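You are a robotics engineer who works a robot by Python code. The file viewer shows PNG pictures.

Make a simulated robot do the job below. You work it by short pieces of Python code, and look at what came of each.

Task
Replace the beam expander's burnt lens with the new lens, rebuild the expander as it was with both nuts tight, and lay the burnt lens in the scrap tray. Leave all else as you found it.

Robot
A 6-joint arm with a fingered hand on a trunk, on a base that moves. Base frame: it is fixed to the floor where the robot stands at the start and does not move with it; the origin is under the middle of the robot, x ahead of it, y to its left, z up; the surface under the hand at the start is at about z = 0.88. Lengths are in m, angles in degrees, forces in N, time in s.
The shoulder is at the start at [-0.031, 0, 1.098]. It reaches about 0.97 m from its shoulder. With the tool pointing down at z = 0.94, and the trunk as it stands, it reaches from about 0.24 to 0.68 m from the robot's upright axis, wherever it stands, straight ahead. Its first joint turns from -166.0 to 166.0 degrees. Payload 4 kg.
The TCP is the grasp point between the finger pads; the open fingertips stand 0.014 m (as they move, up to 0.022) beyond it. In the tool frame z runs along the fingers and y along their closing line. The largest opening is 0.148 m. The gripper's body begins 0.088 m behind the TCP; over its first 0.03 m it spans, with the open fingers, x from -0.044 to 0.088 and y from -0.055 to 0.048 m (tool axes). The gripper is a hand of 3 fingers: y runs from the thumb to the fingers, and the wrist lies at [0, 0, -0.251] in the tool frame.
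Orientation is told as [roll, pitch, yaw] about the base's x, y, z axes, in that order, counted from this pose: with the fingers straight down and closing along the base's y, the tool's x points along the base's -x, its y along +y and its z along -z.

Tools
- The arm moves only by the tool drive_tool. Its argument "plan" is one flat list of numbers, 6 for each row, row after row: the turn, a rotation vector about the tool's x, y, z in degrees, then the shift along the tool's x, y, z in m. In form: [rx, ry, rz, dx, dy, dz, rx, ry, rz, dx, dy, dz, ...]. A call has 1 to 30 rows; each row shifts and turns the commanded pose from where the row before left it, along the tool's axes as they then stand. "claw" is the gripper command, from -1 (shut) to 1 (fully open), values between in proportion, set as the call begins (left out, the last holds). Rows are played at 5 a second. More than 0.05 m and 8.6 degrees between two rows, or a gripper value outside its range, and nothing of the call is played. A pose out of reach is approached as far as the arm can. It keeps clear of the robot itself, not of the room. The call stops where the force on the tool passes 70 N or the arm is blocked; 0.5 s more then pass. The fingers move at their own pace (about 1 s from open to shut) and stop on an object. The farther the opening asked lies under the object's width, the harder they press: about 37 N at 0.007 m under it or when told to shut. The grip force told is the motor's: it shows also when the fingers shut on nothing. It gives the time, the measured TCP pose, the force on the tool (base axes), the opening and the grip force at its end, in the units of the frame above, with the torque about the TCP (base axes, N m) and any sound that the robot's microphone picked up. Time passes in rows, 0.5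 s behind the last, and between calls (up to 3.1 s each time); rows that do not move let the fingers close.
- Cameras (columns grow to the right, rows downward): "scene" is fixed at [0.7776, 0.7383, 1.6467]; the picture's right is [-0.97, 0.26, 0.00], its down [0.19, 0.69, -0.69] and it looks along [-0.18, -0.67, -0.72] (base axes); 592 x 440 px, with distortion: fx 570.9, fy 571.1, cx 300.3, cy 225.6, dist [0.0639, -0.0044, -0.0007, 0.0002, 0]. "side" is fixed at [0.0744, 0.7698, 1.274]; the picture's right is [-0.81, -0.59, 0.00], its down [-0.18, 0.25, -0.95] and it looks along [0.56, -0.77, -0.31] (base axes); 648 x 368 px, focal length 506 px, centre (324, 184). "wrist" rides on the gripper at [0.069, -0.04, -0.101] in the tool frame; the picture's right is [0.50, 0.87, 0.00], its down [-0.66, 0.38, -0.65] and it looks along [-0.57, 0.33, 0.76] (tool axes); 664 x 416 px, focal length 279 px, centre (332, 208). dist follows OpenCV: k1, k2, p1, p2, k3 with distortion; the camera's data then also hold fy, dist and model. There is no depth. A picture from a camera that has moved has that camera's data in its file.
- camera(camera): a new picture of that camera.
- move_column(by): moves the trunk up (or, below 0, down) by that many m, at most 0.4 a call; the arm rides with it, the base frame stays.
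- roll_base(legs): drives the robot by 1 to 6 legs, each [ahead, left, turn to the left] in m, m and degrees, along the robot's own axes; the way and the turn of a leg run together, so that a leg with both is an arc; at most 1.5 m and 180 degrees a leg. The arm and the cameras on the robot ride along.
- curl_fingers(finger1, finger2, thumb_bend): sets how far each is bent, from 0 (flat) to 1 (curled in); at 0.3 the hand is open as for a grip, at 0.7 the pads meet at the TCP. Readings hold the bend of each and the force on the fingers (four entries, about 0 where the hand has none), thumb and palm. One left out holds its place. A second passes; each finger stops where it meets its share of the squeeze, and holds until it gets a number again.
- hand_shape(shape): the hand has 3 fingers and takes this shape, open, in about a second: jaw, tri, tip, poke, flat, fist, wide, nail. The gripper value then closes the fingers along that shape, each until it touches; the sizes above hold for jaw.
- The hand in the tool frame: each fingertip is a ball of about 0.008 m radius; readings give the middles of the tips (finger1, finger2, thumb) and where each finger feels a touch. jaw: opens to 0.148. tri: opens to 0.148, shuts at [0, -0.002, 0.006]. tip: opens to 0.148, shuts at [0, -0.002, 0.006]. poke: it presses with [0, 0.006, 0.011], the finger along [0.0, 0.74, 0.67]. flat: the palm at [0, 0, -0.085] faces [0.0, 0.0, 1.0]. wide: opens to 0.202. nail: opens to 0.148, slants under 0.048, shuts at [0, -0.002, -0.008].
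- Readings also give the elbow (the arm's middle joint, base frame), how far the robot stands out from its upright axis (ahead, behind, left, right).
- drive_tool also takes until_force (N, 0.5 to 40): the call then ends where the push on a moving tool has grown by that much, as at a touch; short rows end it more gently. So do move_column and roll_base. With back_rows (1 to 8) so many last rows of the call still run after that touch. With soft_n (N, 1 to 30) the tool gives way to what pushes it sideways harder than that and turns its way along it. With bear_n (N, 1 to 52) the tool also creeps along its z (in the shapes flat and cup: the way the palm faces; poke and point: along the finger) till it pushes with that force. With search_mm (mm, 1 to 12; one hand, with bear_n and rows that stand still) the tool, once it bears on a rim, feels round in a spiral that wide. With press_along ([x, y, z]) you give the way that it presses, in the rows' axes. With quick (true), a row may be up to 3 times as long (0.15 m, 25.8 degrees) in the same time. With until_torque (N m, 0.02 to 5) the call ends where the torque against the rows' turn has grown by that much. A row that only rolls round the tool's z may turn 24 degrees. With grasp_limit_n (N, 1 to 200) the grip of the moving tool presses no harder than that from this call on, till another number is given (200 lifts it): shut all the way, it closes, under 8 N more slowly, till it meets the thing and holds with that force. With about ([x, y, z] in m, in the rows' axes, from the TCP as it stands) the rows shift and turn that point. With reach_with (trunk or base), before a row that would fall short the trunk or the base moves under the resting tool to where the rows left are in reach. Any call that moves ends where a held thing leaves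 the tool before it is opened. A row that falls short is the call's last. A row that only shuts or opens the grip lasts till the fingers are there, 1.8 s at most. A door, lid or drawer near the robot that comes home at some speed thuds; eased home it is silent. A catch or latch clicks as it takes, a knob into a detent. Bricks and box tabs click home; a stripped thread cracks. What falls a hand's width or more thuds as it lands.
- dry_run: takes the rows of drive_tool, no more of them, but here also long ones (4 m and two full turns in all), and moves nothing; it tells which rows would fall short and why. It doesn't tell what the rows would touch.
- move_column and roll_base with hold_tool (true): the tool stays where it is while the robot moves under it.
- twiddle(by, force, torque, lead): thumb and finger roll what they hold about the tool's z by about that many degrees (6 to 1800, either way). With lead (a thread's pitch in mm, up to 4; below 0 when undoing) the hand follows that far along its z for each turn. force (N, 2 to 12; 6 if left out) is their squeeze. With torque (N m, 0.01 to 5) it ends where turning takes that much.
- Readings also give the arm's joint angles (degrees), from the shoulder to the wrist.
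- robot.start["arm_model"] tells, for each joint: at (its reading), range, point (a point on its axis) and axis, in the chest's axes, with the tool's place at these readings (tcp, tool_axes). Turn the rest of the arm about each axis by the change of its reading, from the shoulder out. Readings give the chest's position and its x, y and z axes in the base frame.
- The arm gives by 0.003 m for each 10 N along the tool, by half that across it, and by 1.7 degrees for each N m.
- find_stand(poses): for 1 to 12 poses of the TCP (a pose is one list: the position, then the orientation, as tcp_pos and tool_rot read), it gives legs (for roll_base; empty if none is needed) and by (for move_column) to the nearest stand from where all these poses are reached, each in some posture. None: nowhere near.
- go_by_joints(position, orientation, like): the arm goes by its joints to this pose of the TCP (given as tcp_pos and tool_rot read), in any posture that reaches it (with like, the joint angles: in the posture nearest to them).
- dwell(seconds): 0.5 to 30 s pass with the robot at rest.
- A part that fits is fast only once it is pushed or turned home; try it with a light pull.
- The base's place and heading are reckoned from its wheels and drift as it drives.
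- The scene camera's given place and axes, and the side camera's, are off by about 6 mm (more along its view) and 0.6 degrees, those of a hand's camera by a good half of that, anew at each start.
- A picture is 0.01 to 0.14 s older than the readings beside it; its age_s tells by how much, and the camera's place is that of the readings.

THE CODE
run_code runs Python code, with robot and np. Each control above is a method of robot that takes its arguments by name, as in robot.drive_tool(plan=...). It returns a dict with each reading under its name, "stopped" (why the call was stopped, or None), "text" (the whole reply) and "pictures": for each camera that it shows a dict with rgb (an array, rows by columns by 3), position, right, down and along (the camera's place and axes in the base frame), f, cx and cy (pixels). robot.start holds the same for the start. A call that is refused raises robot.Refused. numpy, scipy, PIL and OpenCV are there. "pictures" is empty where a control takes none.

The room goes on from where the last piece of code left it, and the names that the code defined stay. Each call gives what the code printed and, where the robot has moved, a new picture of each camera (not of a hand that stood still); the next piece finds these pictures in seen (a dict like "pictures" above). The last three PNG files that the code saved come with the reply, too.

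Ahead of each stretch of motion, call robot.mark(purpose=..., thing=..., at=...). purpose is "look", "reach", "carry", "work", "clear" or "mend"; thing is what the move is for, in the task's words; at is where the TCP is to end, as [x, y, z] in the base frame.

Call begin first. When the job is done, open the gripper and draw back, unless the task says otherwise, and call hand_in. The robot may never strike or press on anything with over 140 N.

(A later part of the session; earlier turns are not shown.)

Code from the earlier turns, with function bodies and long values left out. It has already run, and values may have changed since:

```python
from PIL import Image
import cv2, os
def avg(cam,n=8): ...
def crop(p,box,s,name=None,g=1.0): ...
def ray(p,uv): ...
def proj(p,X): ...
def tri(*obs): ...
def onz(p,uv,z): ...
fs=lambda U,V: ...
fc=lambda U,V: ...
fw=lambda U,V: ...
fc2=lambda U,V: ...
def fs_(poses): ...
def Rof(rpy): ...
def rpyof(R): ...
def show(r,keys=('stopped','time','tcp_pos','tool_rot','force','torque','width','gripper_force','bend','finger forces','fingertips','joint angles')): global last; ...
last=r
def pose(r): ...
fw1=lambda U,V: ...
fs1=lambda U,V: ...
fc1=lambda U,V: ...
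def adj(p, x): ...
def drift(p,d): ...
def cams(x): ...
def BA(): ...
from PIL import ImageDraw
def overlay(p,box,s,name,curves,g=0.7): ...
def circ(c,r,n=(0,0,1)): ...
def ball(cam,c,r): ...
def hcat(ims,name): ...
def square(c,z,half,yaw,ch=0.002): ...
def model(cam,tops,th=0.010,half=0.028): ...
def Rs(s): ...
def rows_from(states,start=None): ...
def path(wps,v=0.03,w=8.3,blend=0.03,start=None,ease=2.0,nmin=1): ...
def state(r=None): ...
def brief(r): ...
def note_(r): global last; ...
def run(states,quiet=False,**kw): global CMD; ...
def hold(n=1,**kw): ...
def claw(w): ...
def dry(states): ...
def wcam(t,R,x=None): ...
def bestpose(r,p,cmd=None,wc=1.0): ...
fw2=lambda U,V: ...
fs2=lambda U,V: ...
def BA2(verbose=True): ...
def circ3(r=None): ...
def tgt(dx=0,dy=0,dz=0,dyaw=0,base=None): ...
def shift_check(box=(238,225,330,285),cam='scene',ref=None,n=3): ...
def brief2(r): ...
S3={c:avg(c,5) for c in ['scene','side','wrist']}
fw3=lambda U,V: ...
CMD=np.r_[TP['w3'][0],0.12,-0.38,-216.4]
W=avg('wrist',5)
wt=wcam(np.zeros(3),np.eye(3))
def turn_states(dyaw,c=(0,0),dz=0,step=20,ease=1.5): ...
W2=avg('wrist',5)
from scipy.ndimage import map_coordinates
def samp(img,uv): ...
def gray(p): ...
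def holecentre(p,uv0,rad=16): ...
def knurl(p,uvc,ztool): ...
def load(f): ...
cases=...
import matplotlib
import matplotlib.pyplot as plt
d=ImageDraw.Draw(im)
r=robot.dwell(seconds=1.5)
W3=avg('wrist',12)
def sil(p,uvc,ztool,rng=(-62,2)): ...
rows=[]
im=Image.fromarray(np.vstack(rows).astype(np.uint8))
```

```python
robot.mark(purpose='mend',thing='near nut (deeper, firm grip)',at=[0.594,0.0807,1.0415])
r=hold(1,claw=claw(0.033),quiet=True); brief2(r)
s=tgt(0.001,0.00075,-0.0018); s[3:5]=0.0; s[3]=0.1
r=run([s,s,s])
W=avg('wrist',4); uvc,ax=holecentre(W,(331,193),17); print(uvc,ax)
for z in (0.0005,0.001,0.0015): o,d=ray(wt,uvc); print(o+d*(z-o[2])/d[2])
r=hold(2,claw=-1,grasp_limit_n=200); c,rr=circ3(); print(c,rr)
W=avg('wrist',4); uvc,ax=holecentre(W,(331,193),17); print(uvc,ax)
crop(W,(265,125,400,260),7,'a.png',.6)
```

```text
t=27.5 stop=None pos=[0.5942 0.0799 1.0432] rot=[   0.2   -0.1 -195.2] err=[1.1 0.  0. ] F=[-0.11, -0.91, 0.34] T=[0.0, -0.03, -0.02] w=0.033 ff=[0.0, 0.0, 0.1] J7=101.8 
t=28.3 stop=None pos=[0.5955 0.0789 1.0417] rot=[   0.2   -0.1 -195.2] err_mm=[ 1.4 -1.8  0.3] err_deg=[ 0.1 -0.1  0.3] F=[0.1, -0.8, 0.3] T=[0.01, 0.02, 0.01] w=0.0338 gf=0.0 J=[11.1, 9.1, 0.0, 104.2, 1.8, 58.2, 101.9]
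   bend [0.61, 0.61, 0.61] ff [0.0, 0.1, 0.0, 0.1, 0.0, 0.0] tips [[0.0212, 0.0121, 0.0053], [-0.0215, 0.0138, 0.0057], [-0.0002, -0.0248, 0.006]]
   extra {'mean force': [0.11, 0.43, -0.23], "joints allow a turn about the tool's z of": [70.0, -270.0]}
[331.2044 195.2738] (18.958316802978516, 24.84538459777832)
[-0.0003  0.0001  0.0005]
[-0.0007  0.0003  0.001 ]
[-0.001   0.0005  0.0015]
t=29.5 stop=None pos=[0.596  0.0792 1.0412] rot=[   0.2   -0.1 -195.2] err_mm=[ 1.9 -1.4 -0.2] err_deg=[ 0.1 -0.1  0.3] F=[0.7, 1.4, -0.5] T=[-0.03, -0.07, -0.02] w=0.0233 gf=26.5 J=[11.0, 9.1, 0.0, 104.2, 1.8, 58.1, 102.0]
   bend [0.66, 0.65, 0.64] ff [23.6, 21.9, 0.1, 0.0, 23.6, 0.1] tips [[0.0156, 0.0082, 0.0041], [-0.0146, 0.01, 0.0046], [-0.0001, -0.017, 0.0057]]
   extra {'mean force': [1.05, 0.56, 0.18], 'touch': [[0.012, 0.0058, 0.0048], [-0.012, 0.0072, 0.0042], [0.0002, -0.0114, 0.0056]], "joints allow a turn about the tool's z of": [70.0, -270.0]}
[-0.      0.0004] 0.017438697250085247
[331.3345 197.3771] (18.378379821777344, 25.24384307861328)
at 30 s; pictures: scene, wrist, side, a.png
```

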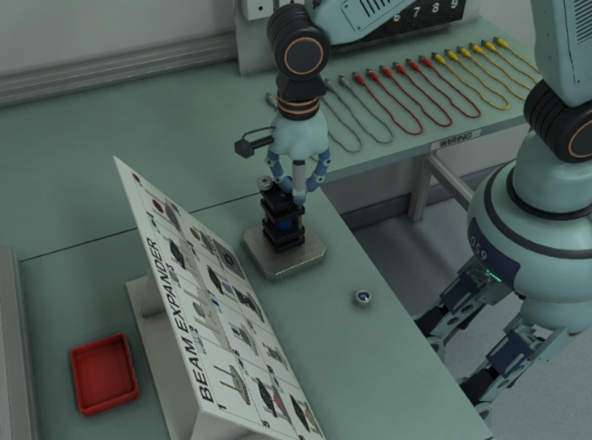

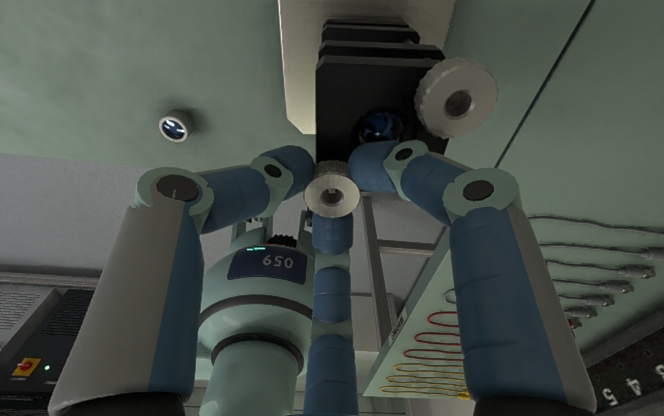

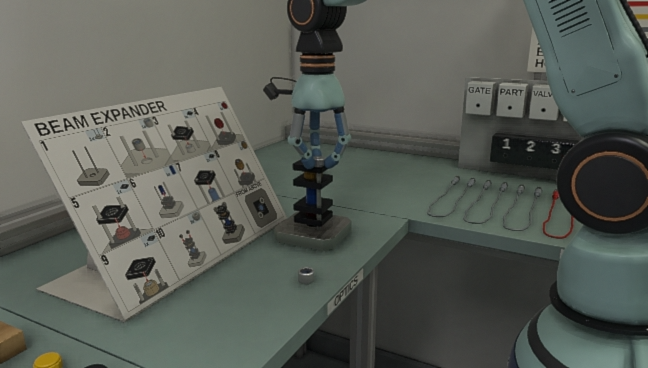

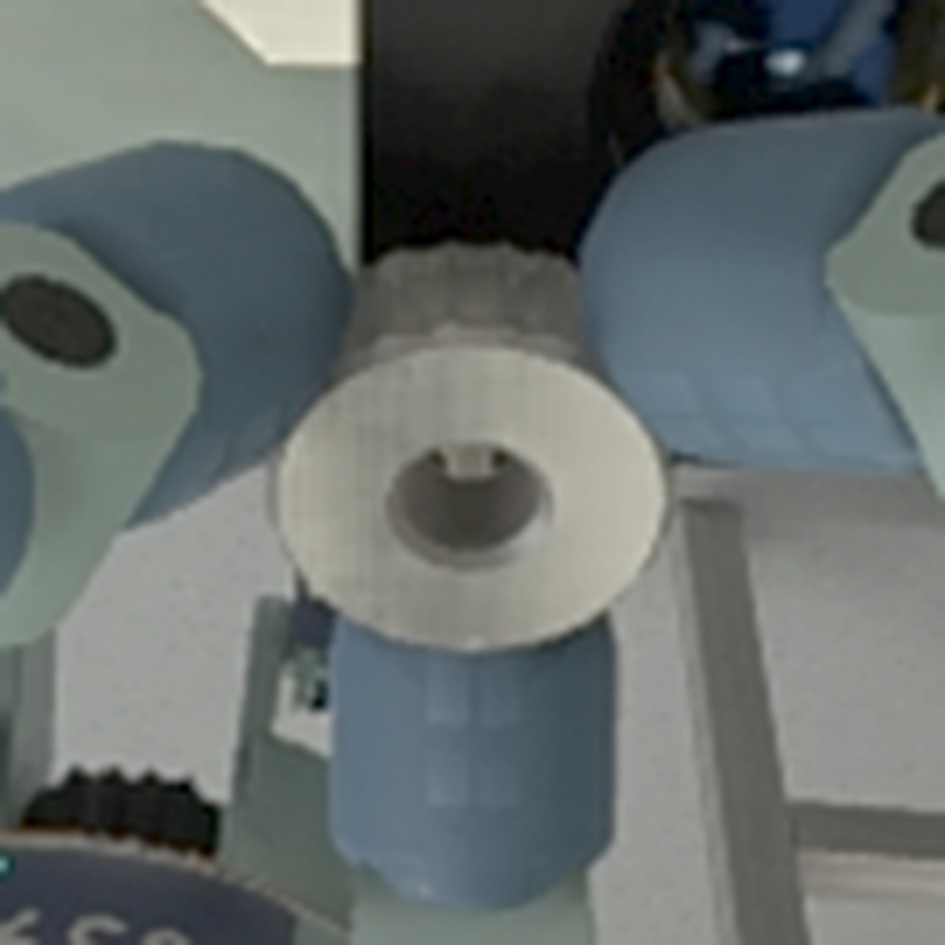

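```python
robot.mark(purpose='work',thing='near nut (break loose)',at=[0.594,0.0807,1.0415])
CMD[3:5]=0
r=run([tgt(dyaw=22)]); c,rr=circ3(); print(c,rr)
W4=avg('wrist',6); uvc,ax=holecentre(W4,(331,195),17); print(uvc,ax)
rows=[]
for p in (W,W4):
    uvc,ax=holecentre(p,(331,196),17); m=sil(p,uvc,0.0,(-75,15)); rows.append(np.clip(m/np.percentile(m,80),0,1.3)/1.3*255)
im=Image.fromarray(np.vstack(rows).astype(np.uint8)); im.resize((im.width*8,im.height*4),Image.BICUBIC).save('a.png')
shift_check(ref=S3['scene']);
```

```text
t=30.2 stop=None pos=[0.5952 0.08   1.0405] rot=[   0.2   -0.2 -173.3] err_mm=[ 1.1 -0.6 -0.9] err_deg=[ 0.2 -0.2  0.2] F=[3.5, 2.2, -0.3] T=[0.08, -0.05, -0.18] w=0.0233 gf=36.7 J=[11.0, 9.1, 0.0, 104.4, 1.7, 57.9, 80.1]
   bend [0.66, 0.65, 0.64] ff [26.3, 28.1, 0.1, 0.0, 30.0, 0.0] tips [[0.012, 0.0125, 0.0051], [-0.0183, 0.004, 0.0051], [-0.0001, -0.017, 0.0057]]
   extra {'touch': [[0.0089, 0.0099, 0.0042], [-0.0139, 0.0023, 0.0053], [0.0003, -0.0125, 0.0048]], "joints allow a turn about the tool's z of": [90.0, -250.0]}
[-0.001   0.0006] 0.017625834832613124
[330.973  198.7104] (19.590356826782227, 23.979259490966797)
scene cc 1.0 shift px [ 0.01 -0.02] rot -0.02
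at 30 s; pictures: scene, wrist, side, a.png
```

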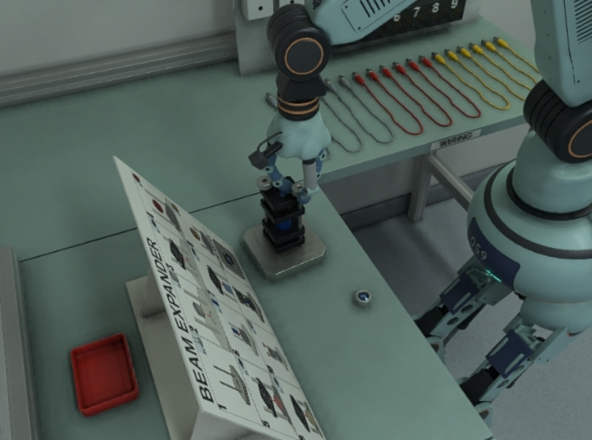

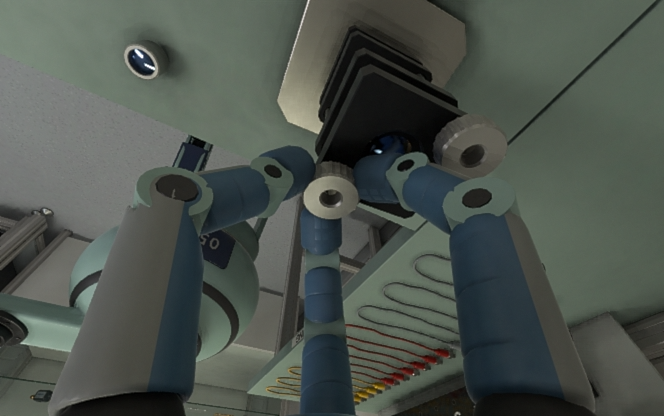

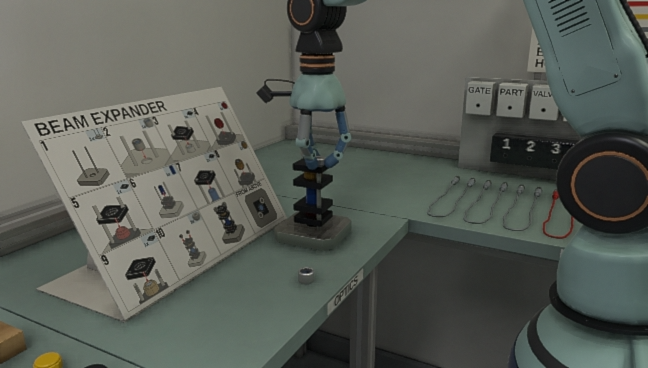

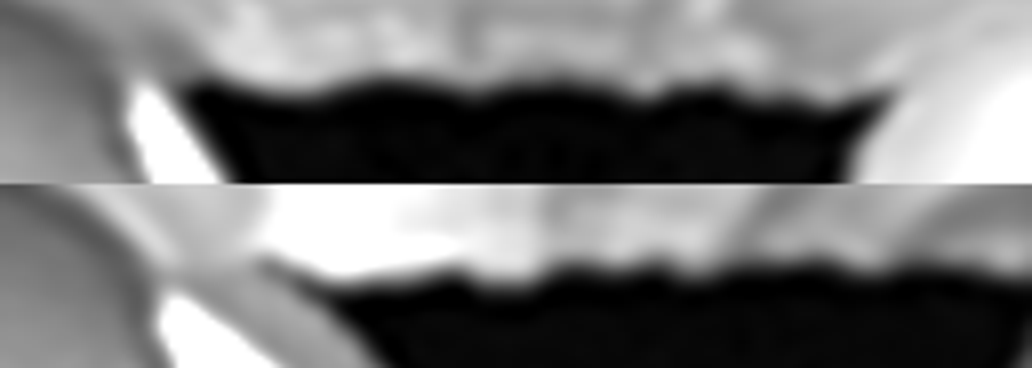

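```python
r=hold(1,claw=claw(0.032),grasp_limit_n=14,quiet=True); brief2(r)
r=hold(1,claw=-1); 
Wa=avg('wrist',6)
st=turn_states(20,(0,0),0.0,step=7); r=run(st,until_torque=0.25)
Wb=avg('wrist',6)
def knurlshow(ps,z=0.0,uv=(331,196)):
    rows=[]
    for p in ps:
        uvc,ax=holecentre(p,uv,17); print(uvc.round(2)); m=sil(p,uvc,z,(-75,15)); rows.append(np.clip(m/np.percentile(m,80),0,1.3)/1.3*255)
    im=Image.fromarray(np.vstack(rows).astype(np.uint8)); im.resize((im.width*8,im.height*4),Image.BICUBIC).save('a.png')
knurlshow([W4,Wa,Wb])
hcat([crop(p,(295,150,365,230),8,None,.5) for p in (Wa,Wb)],'b.png')
```

```text
t=31.4 stop=None pos=[0.5953 0.0793 1.0399] rot=[   0.3   -0.2 -173.3] err=[ 1.2 -1.4 -1.5] F=[0.7, 0.69, -0.23] T=[0.03, 0.0, -0.01] w=0.0303 ff=[0.1, 0.0, 0.1] J7=80.0 
t=32.1 stop=None pos=[0.5951 0.0791 1.0399] rot=[   0.2   -0.3 -173.2] err_mm=[ 1.  -1.5 -1.5] err_deg=[ 0.2 -0.3  0.3] F=[-0.6, -0.8, -0.8] T=[-0.01, 0.0, -0.03] w=0.0241 gf=9.9 J=[11.0, 9.1, 0.0, 104.4, 1.7, 58.0, 80.0]
   bend [0.64, 0.64, 0.63] ff [4.2, 4.6, 0.0, 0.0, 3.9, 0.0] tips [[0.0163, 0.0099, 0.0048], [-0.016, 0.008, 0.0058], [-0.0006, -0.0189, 0.0049]]
   extra {'mean force': [0.21, -0.1, 0.22], 'touch': [[0.0124, 0.0069, 0.0081], [-0.0112, 0.006, 0.0063], [-0.0001, -0.0127, 0.0051]], "joints allow a turn about the tool's z of": [90.0, -250.0]}
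t=33.4 stop=None pos=[0.5957 0.0794 1.0401] rot=[   0.2    0.2 -153.5] err_mm=[ 1.6 -1.3 -1.3] err_deg=[0.2 0.2 0. ] F=[2.3, -0.5, -0.4] T=[0.02, -0.06, -0.21] w=0.0233 gf=14.1 J=[11.2, 8.9, 0.0, 104.5, 2.1, 57.7, 60.0]
   bend [0.66, 0.65, 0.63] ff [15.9, 11.4, 0.0, 0.0, 11.6, 0.1] tips [[0.0122, 0.0117, 0.0055], [-0.0166, 0.0052, 0.0049], [0.0004, -0.0185, 0.0051]]
   extra {'touch': [[0.0102, 0.008, 0.0056], [-0.0121, 0.0022, 0.0045], [-0.0002, -0.0128, 0.0055]], "joints allow a turn about the tool's z of": [110.0, -230.0]}
[330.97 198.7 ]
[330.58 195.23]
[329.41 196.15]
at 33 s; pictures: scene, wrist, side, a.png, b.png
```

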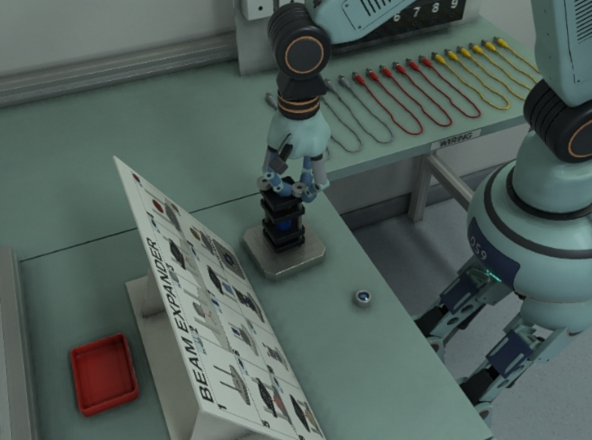

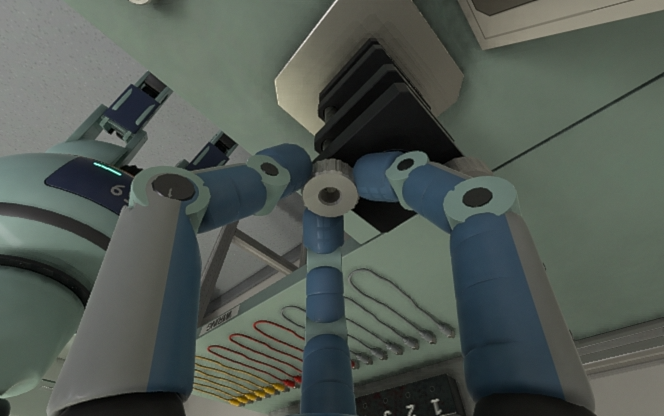

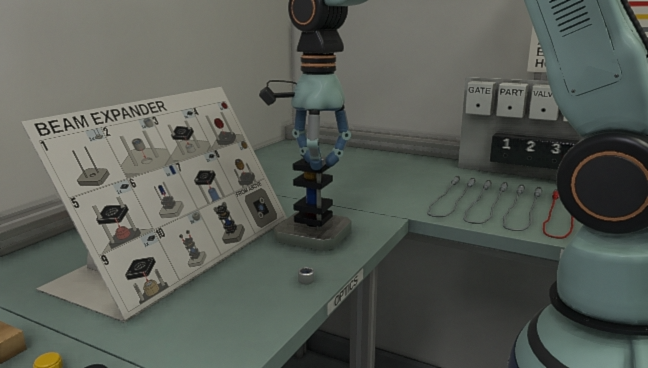

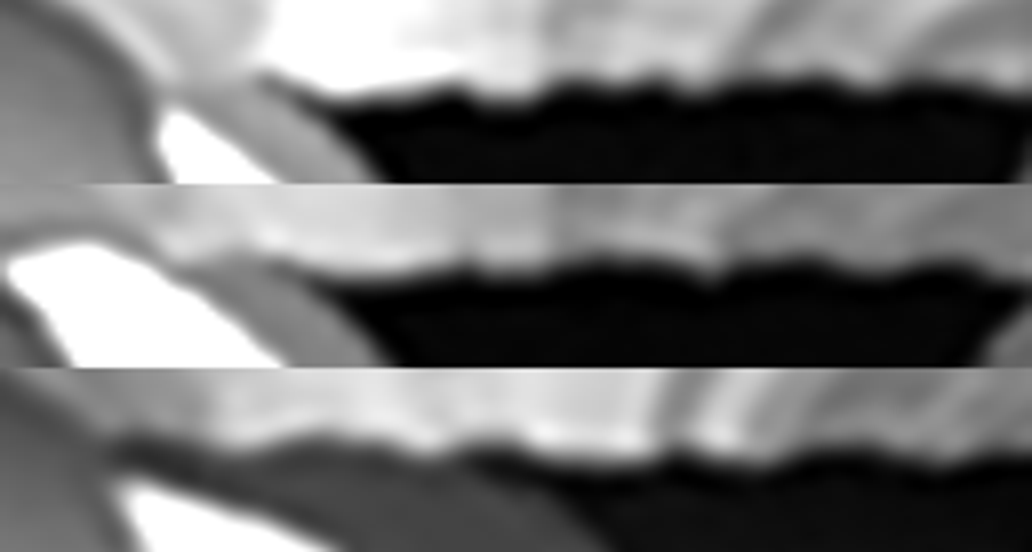

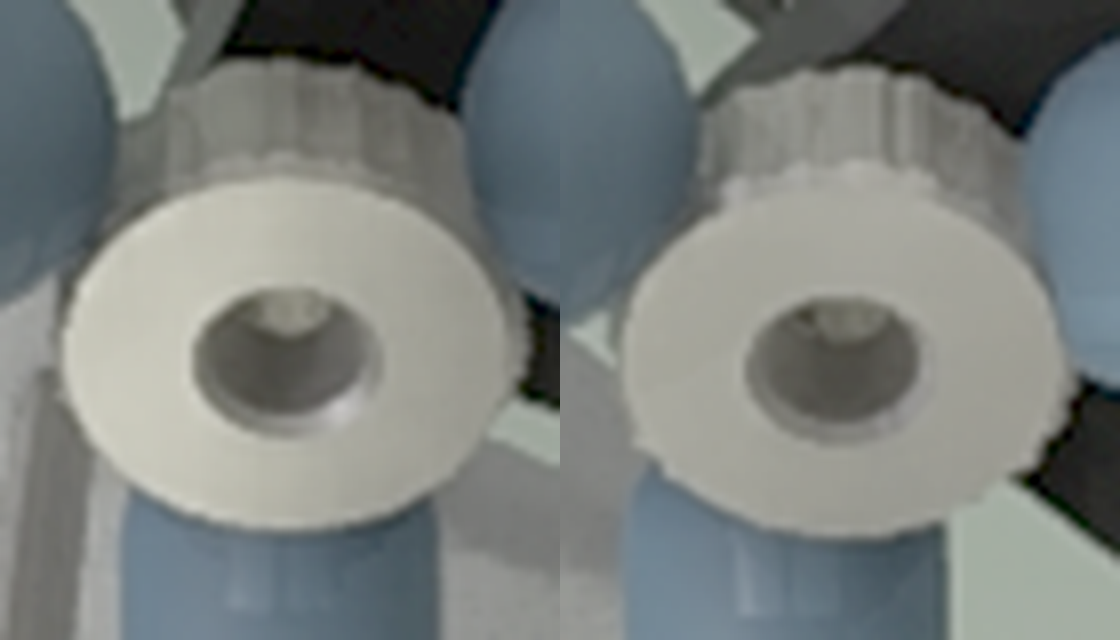

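```python
def fang(r=None):
    T=np.array((r or last)['fingertips']); return (np.degrees(np.arctan2(T[:,1],T[:,0]))-[30,150,-90]+180)%360-180
def b3(r):
    s=state(r); F=np.array(r.get('mean force',r['force'])); 
    print(f"t={r['time']} {r['stopped'] or ''} pos={s[:3]} yaw={s[5]:.1f} F={F.round(1)} Ftool={(Rs(s).T@F).round(1)} Tz={r['torque'][2]} w={r['width']} gf={r['gripper_force']} ff={[r['finger forces'][i] for i in (0,1,4)]} lag={fang(r).round(0)} tipz={(np.array(r['fingertips'])[:,2]*1000).round(1)} J7={r['joint angles'][6]}")
for i in range(3):
    r=robot.dwell(seconds=0.7); note_(r); b3(r)
```

```text
t=34.1  pos=[0.5955 0.0791 1.0403] yaw=-153.7 F=[ 1.4 -0.5 -0.4] Ftool=[1.  1.1 0.3] Tz=-0.22 w=0.023 gf=13.8 ff=[16.9, 11.8, 12.1] lag=[11. 14.  1.] tipz=[5.1 6.8 5.1] J7=60.1
t=34.8  pos=[0.5952 0.0789 1.0403] yaw=-153.8 F=[ 0.7 -1.5  0.1] Ftool=[-0.   1.6 -0.1] Tz=-0.27 w=0.0232 gf=14.4 ff=[18.8, 12.0, 12.8] lag=[10. 10.  1.] tipz=[5.  5.5 5.4] J7=60.2
t=35.5  pos=[0.5951 0.0788 1.0404] yaw=-153.8 F=[ 0.2 -2.1  0.1] Ftool=[-0.7  2.  -0.1] Tz=-0.29 w=0.0232 gf=13.9 ff=[18.6, 12.4, 12.8] lag=[8. 5. 1.] tipz=[5.1 4.2 5.4] J7=60.3
at 35 s; pictures: scene, wrist, side
```

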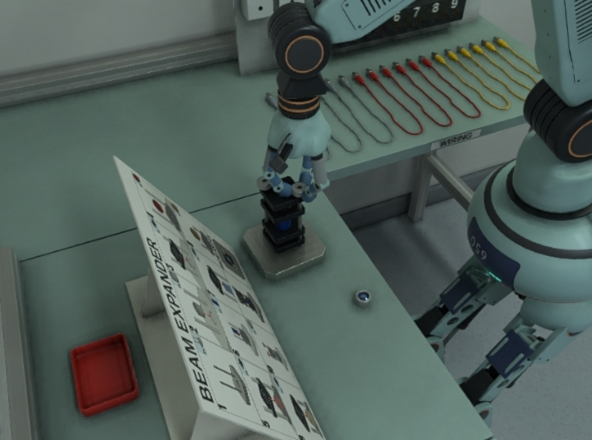

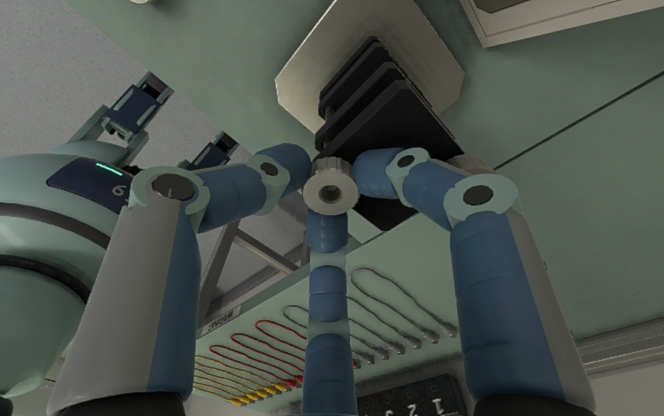

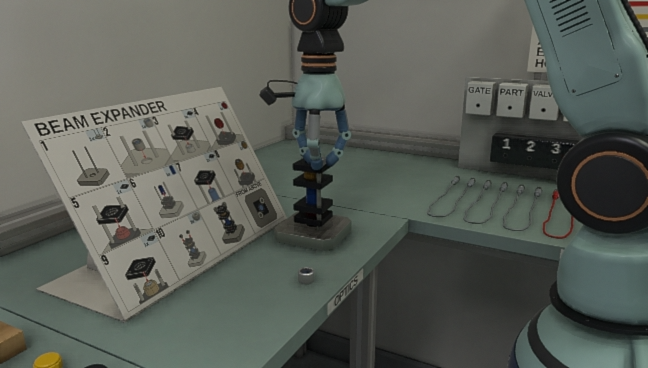

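```python
Wc=avg('wrist',6)
knurlshow([Wb,Wc])
r=run([tgt(dyaw=1),tgt(dyaw=2),tgt(dyaw=3),tgt(dyaw=4)],claw=-1,grasp_limit_n=200,quiet=True); b3(r)
r=run([tgt(dyaw=1),tgt(dyaw=2),tgt(dyaw=3),tgt(dyaw=4)],quiet=True); b3(r)
Wd=avg('wrist',6)
knurlshow([Wb,Wc,Wd])
shift_check(ref=S3['scene']);
```

```text
[329.41 196.15]
[330.46 194.36]
t=37.0  pos=[0.595  0.0791 1.04  ] yaw=-149.9 F=[-1.3 -2.3 -3.5] Ftool=[-2.3  1.3  3.5] Tz=-0.47 w=0.0235 gf=36.8 ff=[36.7, 33.0, 36.1] lag=[12.  9.  0.] tipz=[4.  5.4 2.8] J7=56.4
t=38.3  pos=[0.595  0.0791 1.0401] yaw=-146.5 F=[-1.3 -1.6 -2.9] Ftool=[-2.   0.6  2.9] Tz=-0.57 w=0.0235 gf=37.3 ff=[39.8, 34.3, 36.7] lag=[12.  9.  2.] tipz=[4.  5.4 3.8] J7=53.0
[329.41 196.15]
[330.46 194.36]
[330.94 194.88]
scene cc 1.0 shift px [-0.02 -0.02] rot -0.01
at 38 s; pictures: scene, wrist, side, a.png
```

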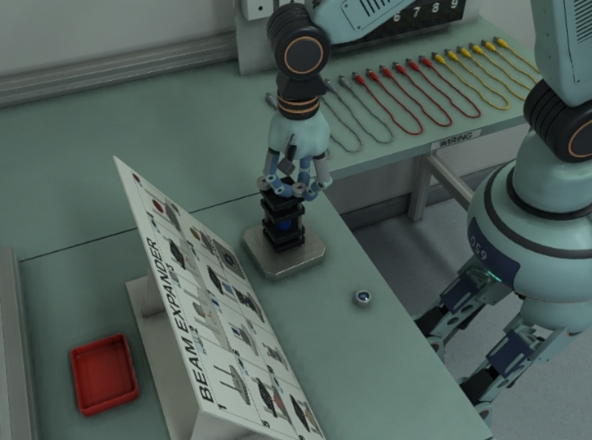

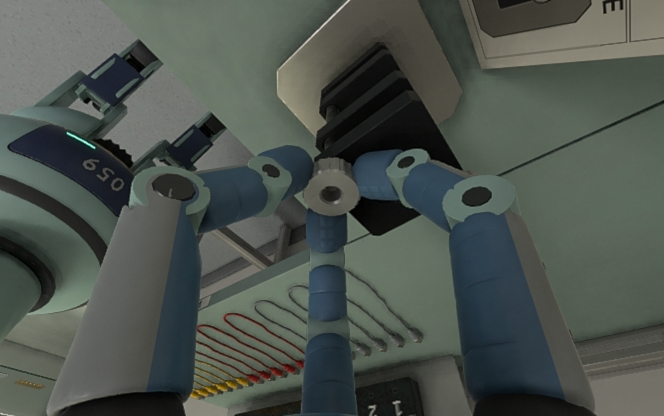

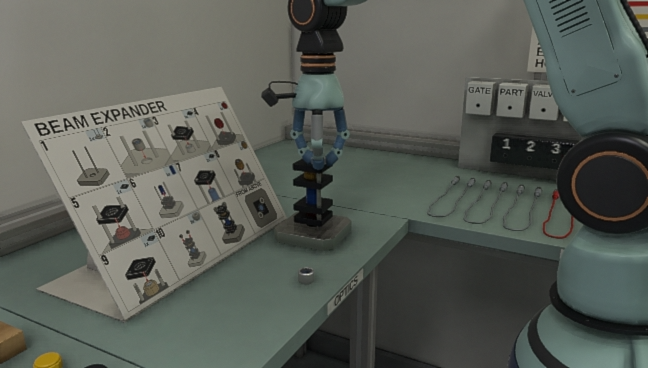

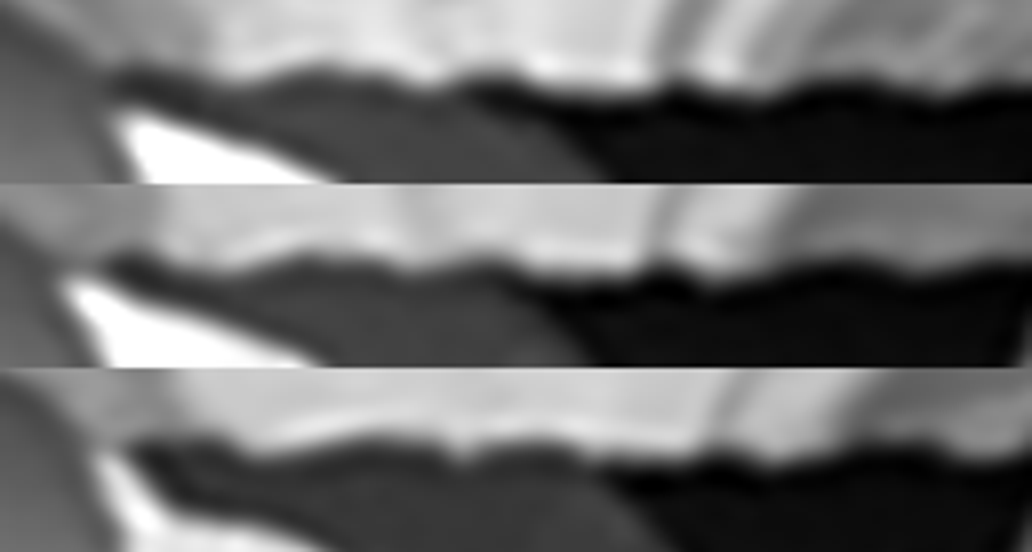

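```python
r=run([tgt(dz=-0.001,dyaw=1),tgt(dz=-0.002,dyaw=2),tgt(dz=-0.002,dyaw=3),tgt(dz=-0.002,dyaw=4)],quiet=True); b3(r)
We=avg('wrist',6)
knurlshow([Wc,Wd,We])
shift_check(ref=S3['scene']); print(r['touch'])
```

```text
t=39.6  pos=[0.5924 0.0849 1.0431] yaw=-141.5 F=[ 1.6  6.4 -1.8] Ftool=[ 5.2 -4.   1.8] Tz=0.07 w=0.0153 gf=36.7 ff=[0.0, 0.1, 12.6] lag=[-125. -140.  178.] tipz=[-16.4 -21.2 -12.2] J7=48.6
[330.46 194.36]
[330.94 194.88]
[312.72 205.73]
scene cc 0.954 shift px [-1.09 -3.36] rot -1.35
[None, None, [-0.0029, 0.0108, -0.0095]]
at 41 s; pictures: scene, wrist, side, a.png
```

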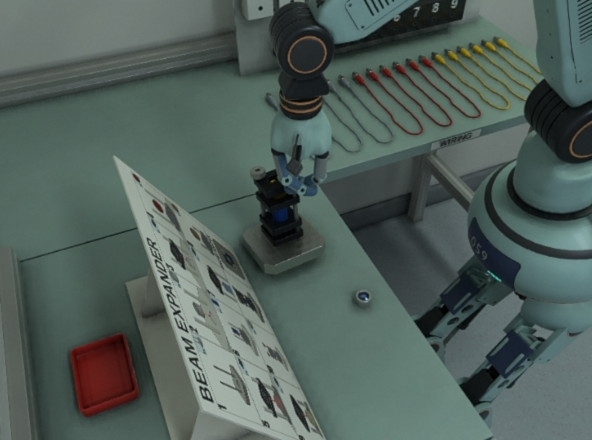

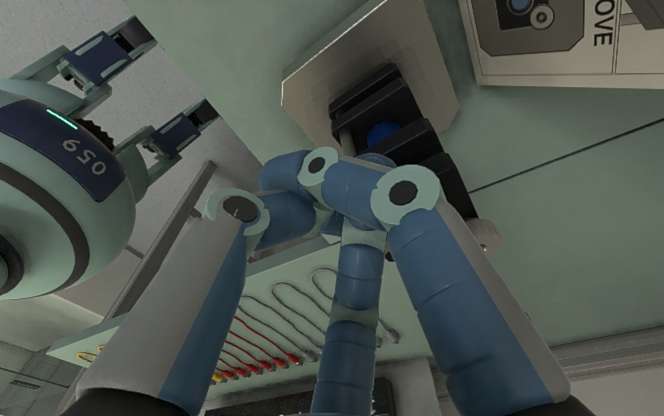

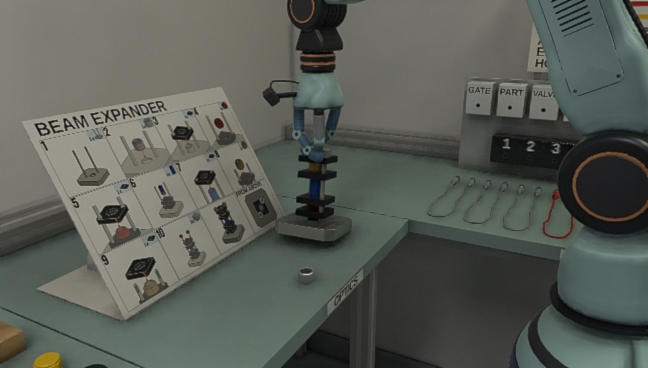

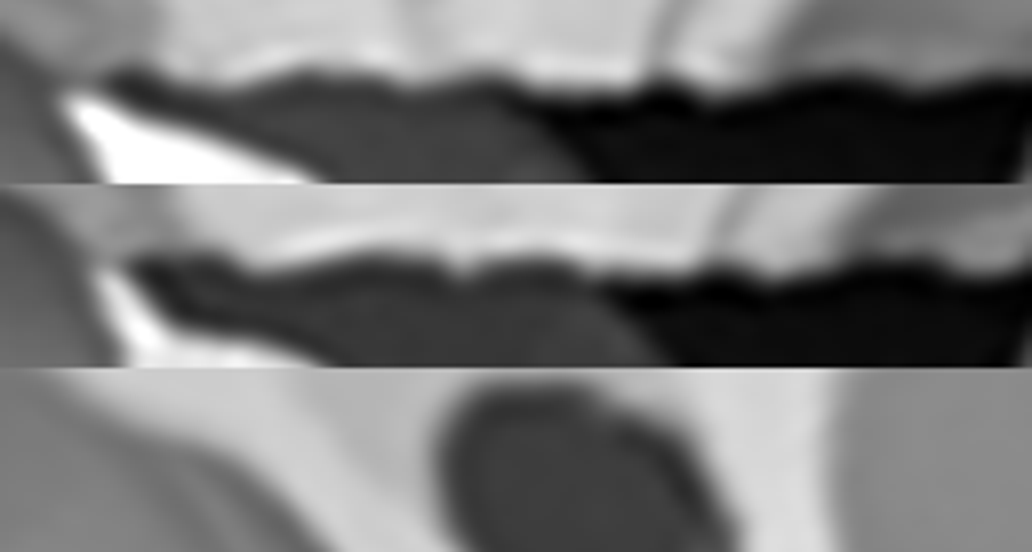

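```python
print(last['text'])
S4={c:avg(c,4) for c in ['scene','side','wrist']}
hcat([crop(S4['side'],(270,95,360,255),7,None,0.55),crop(S4['scene'],(235,125,340,285),7,None,0.55)],'a.png')
```

```text
time: 39.6
tcp_pos: [0.5924, 0.0849, 1.0431]
tool_rot: [0.2, -0.2, -141.5]
force: [1.6, 6.4, -1.8]
torque: [0.01, -0.05, 0.07]
width: 0.0153
gripper_force: 36.7
shape: jaw
bend: [0.84, 0.87, 0.72]
finger forces: [0.0, 0.1, 0.0, 0.1, 12.6, 0.0]
fingertips: [[-0.002, -0.0225, -0.0164], [0.0235, 0.004, -0.0212], [0.0003, 0.0085, -0.0122]]
touch: [-, -, [-0.0029, 0.0108, -0.0095]]
joint angles: [10.8, 8.8, 0.0, 104.4, 1.8, 58.1, 48.6]
elbow: [0.2789, 0.0971, 1.4436]
joints allow a turn about the tool's z of: [120.0, -220.0]
trunk travel left (down, up): [-0.25, 0.067]
robot x, y, heading: [0.1628, 0.0973, 8.7]
stands out: [0.487, 0.293, 0.346, 0.26]
chest position: [0.1029, 0.0919, 1.1025]
chest axes: [[0.9768, 0.1486, -0.1539], [-0.1507, 0.9886, -0.0019], [0.1519, 0.0251, 0.9881]]
at 41 s; pictures: a.png
```

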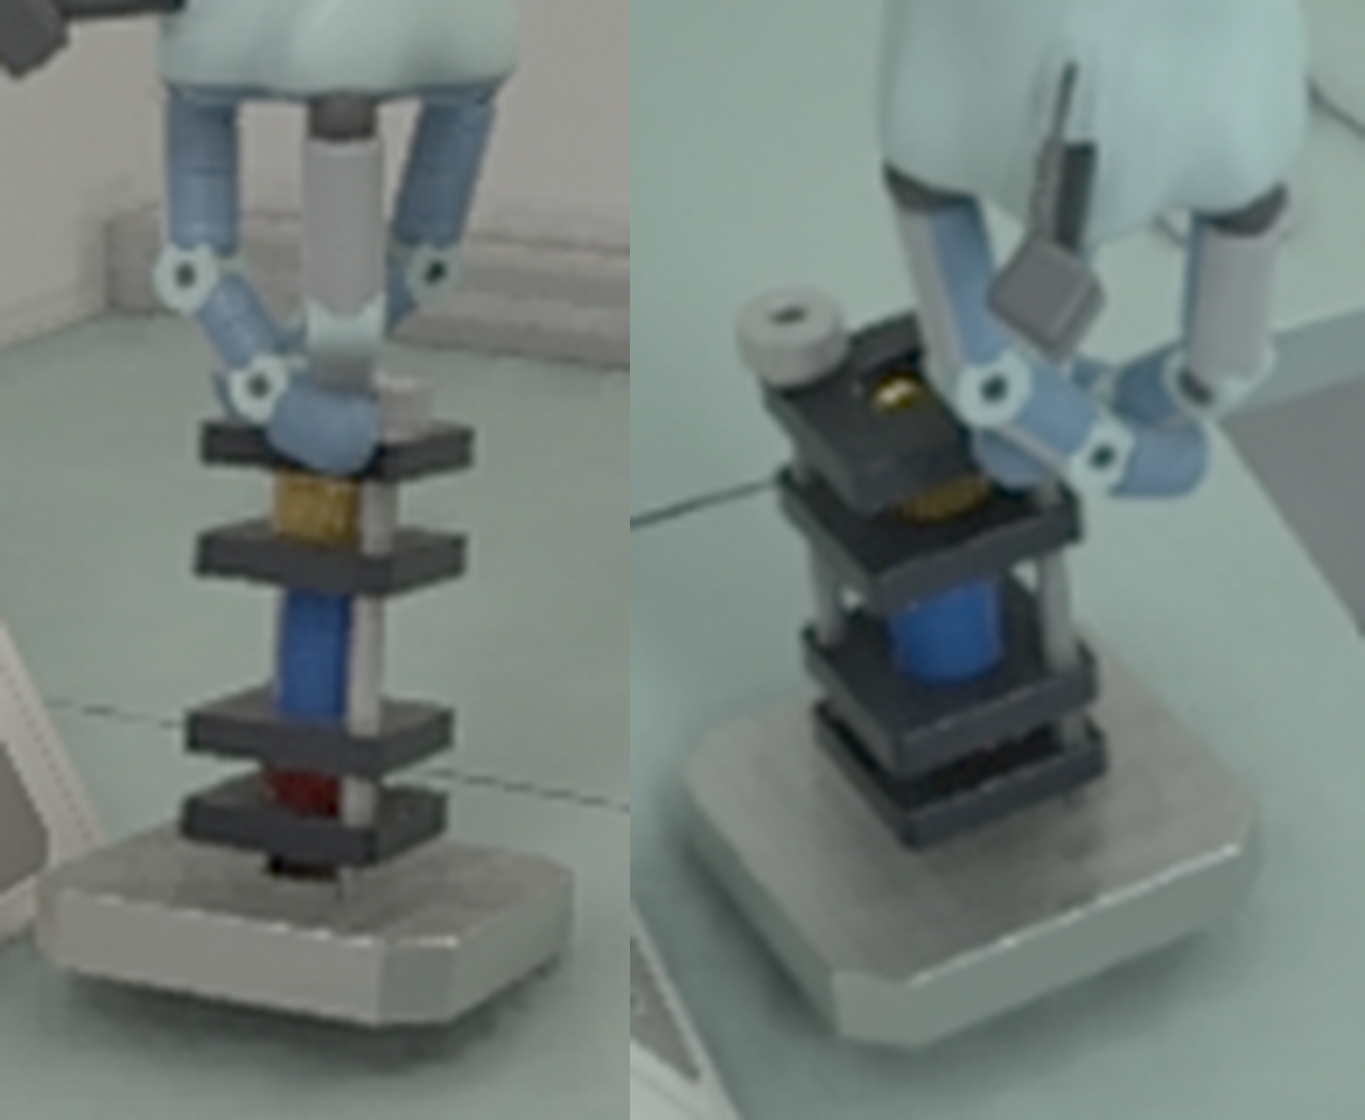

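```python
robot.mark(purpose='mend',thing='beam expander (let it down flat)',at=[0.592,0.103,1.045])
r=run(path([tgt(dx=-0.001,dy=0.012,dz=0.001)],v=0.002),quiet=True); b3(r); print(r.get('touch'),r['fingertips'])
S4={c:avg(c,2) for c in ['scene','side']}
hcat([crop(S4['side'],(260,95,350,255),7,None,0.55),crop(S4['scene'],(235,125,340,285),7,None,0.55)],'a.png')
```

```text
resynced
t=41.5 stopped in row 2: the held thing left the tool; the commanded pose is now the measured one pos=[0.5924 0.0837 1.0436] yaw=-141.2 F=[-3.   7.6  0.2] Ftool=[ 2.4 -7.8 -0.2] Tz=-0.01 w=0.0 gf=37.0 ff=[0.1, 0.0, 0.1] lag=[-124. -145. -180.] tipz=[ -9.  -14.9  -7.9] J7=48.6
None [[-0.0014, -0.0224, -0.009], [0.0229, 0.0021, -0.0149], [-0.0001, 0.0117, -0.0079]]
at 42 s; pictures: scene, wrist, side, a.png
```

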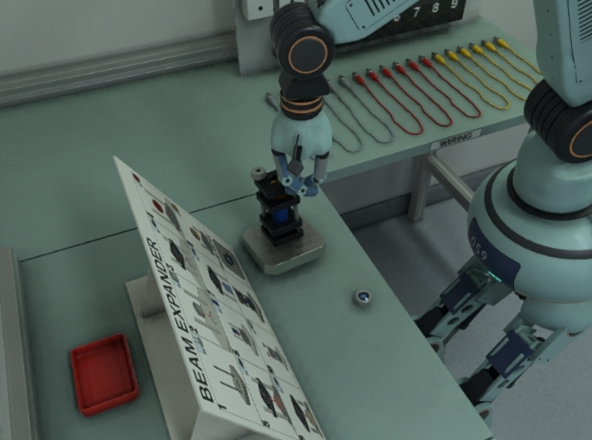

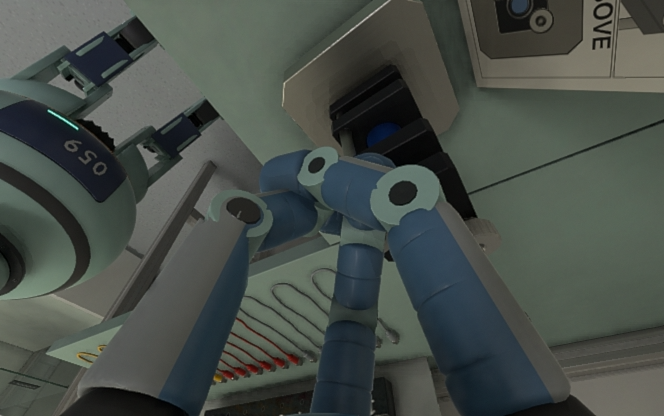

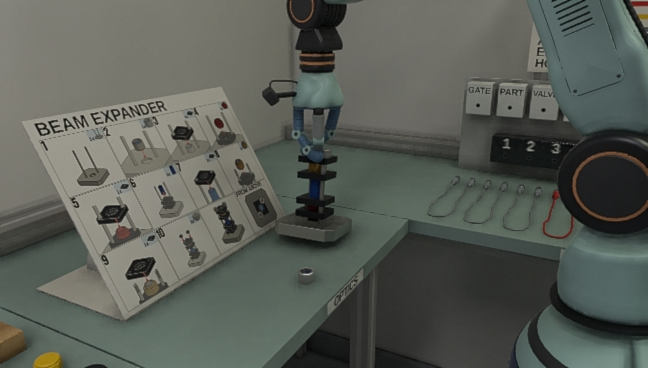

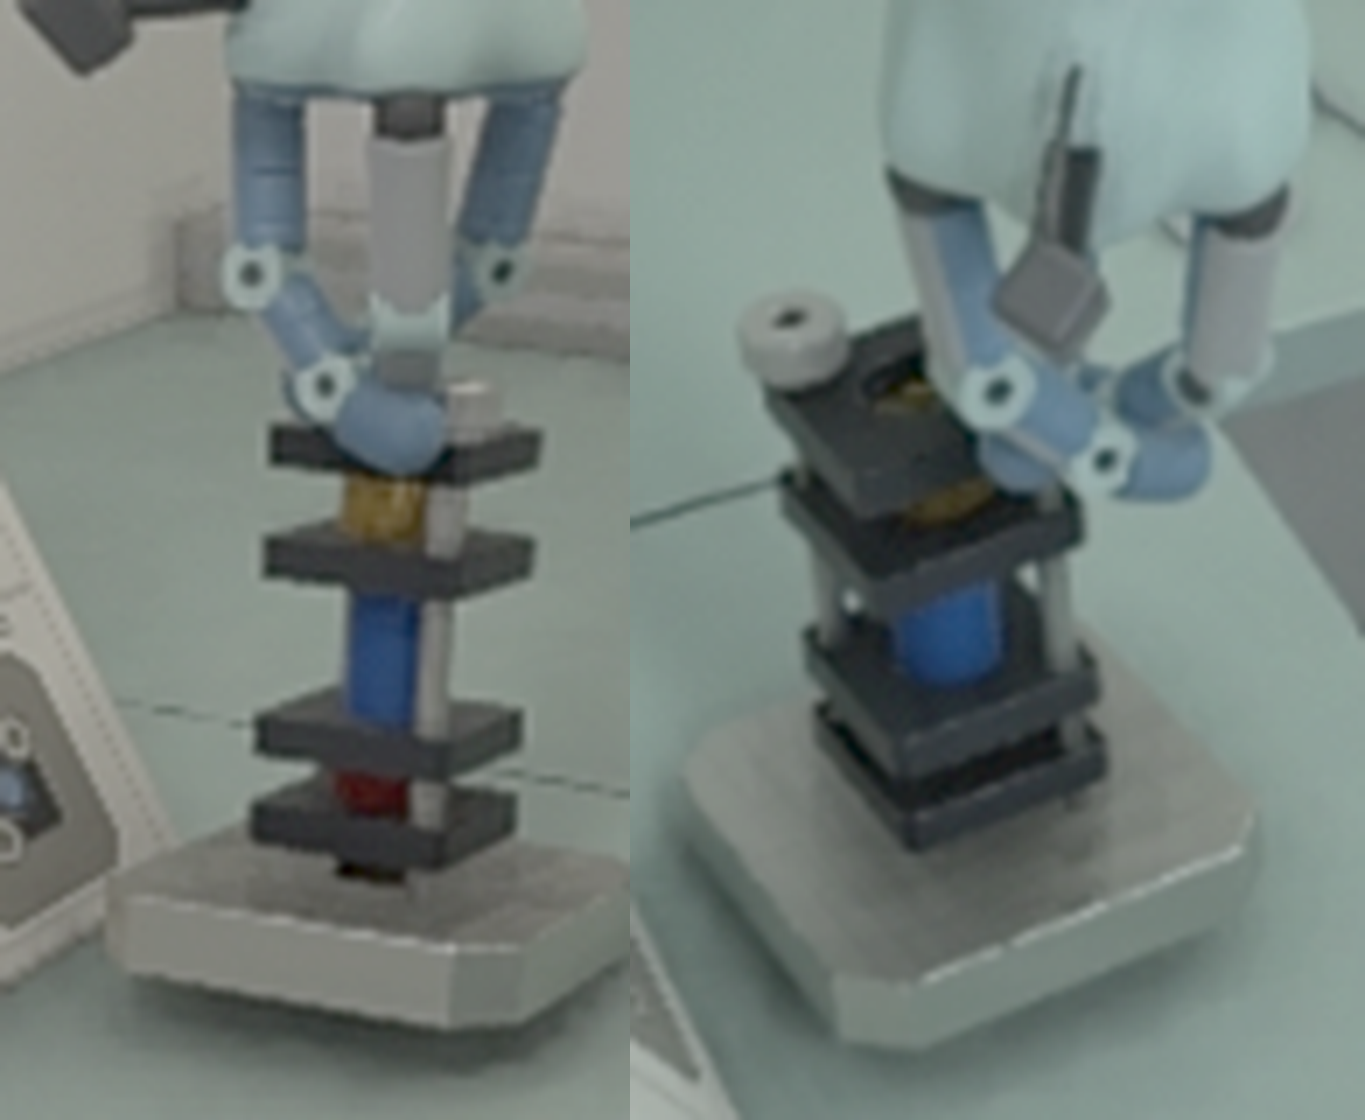

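```python
r=run(path([tgt(dx=-0.002,dy=0.012,dz=0.0)],v=0.002),quiet=True); b3(r); print(r.get('touch'),r['fingertips'])
S4={c:avg(c,2) for c in ['scene','side']}
hcat([crop(S4['side'],(260,95,350,255),7,None,0.55),crop(S4['scene'],(235,125,340,285),7,None,0.55)],'a.png')
```

```text
t=44.7  pos=[0.5908 0.0968 1.0431] yaw=-141.2 F=[-2.3  6.3 -2.9] Ftool=[ 2.2 -6.4  2.9] Tz=0.03 w=0.0 gf=37.2 ff=[0.0, 0.0, 0.0] lag=[-124. -145. -180.] tipz=[ -9.  -14.9  -7.9] J7=50.2
None [[-0.0014, -0.0224, -0.009], [0.0229, 0.0021, -0.0149], [-0.0001, 0.0117, -0.0079]]
at 45 s; pictures: scene, wrist, side, a.png
```

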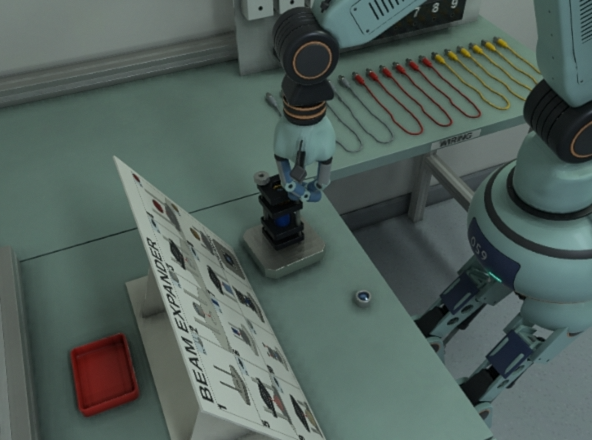

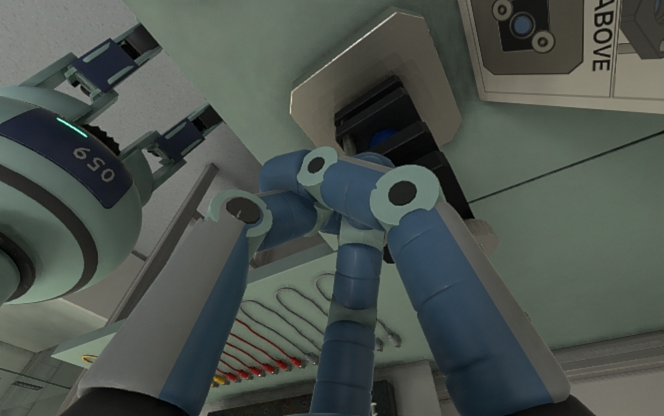

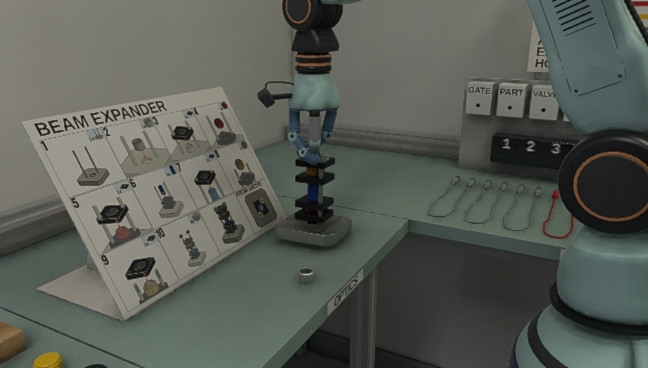

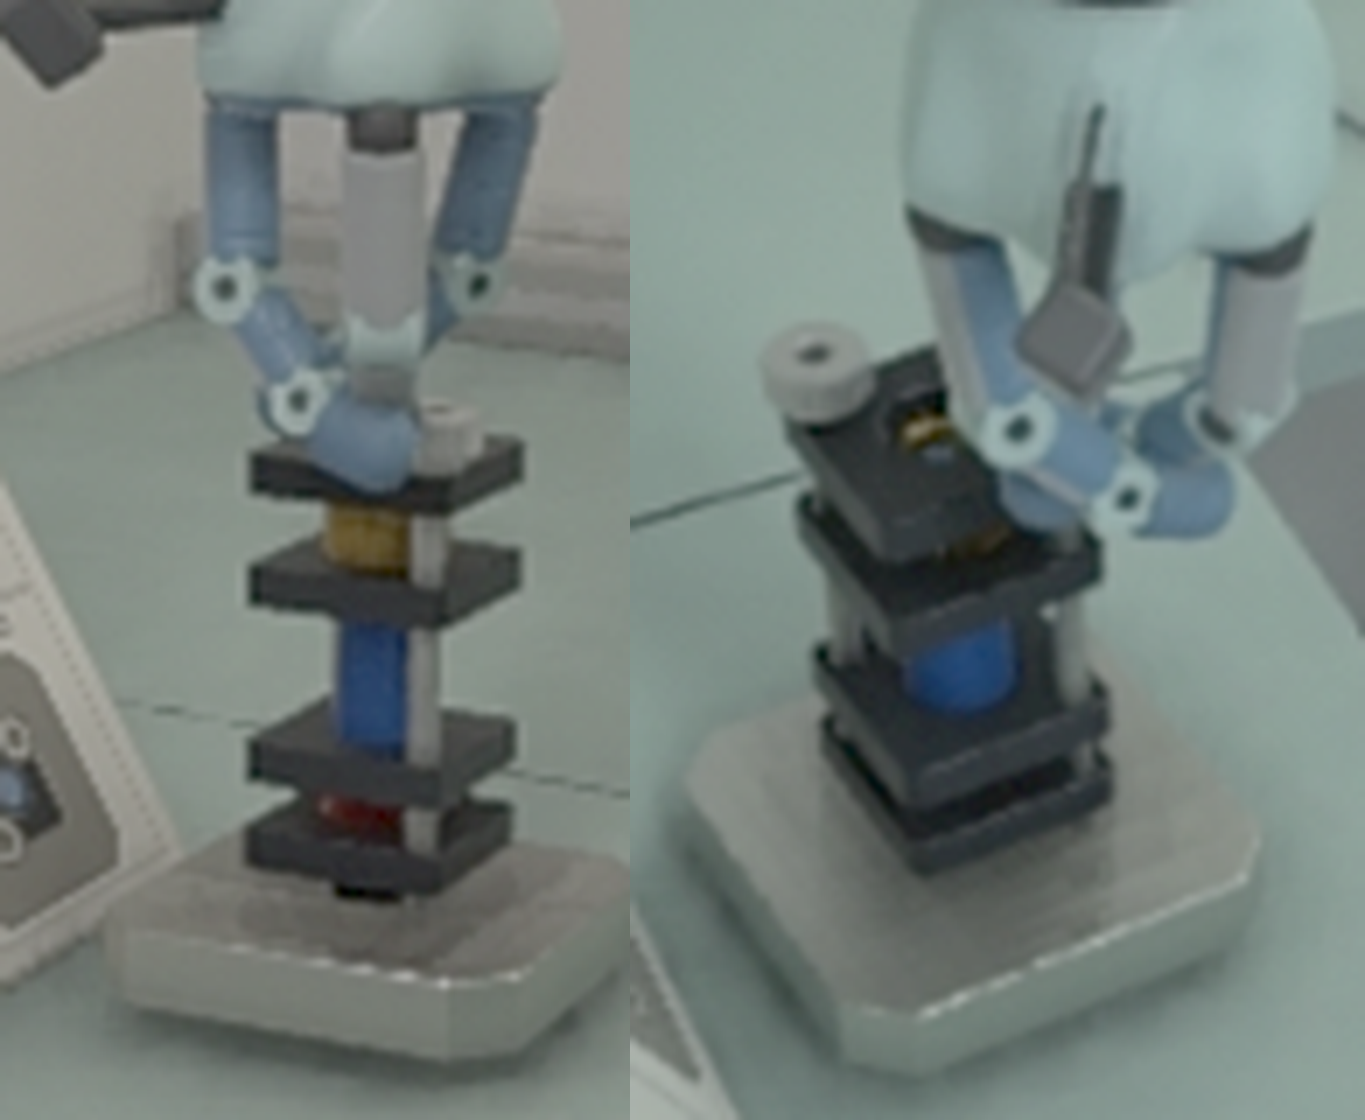

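```python
r=run(path([tgt(dx=-0.002,dy=0.012,dz=-0.003)],v=0.002),quiet=True); b3(r); print(r.get('touch'),r['fingertips'])
S4={c:avg(c,2) for c in ['scene','side']}
hcat([crop(S4['side'],(260,95,350,255),7,None,0.55),crop(S4['scene'],(235,125,340,285),7,None,0.55)],'a.png')
```

```text
t=47.9  pos=[0.5886 0.1081 1.0388] yaw=-141.2 F=[-4.4  5.6 -4.6] Ftool=[ 0.1 -7.1  4.6] Tz=-0.04 w=0.0 gf=36.8 ff=[0.0, 0.0, 0.1] lag=[-123. -145. -177.] tipz=[ -8.5 -14.9  -8.1] J7=51.9
None [[-0.001, -0.0225, -0.0085], [0.0229, 0.0021, -0.0149], [-0.0006, 0.0123, -0.0081]]
at 49 s; pictures: scene, wrist, side, a.png
```

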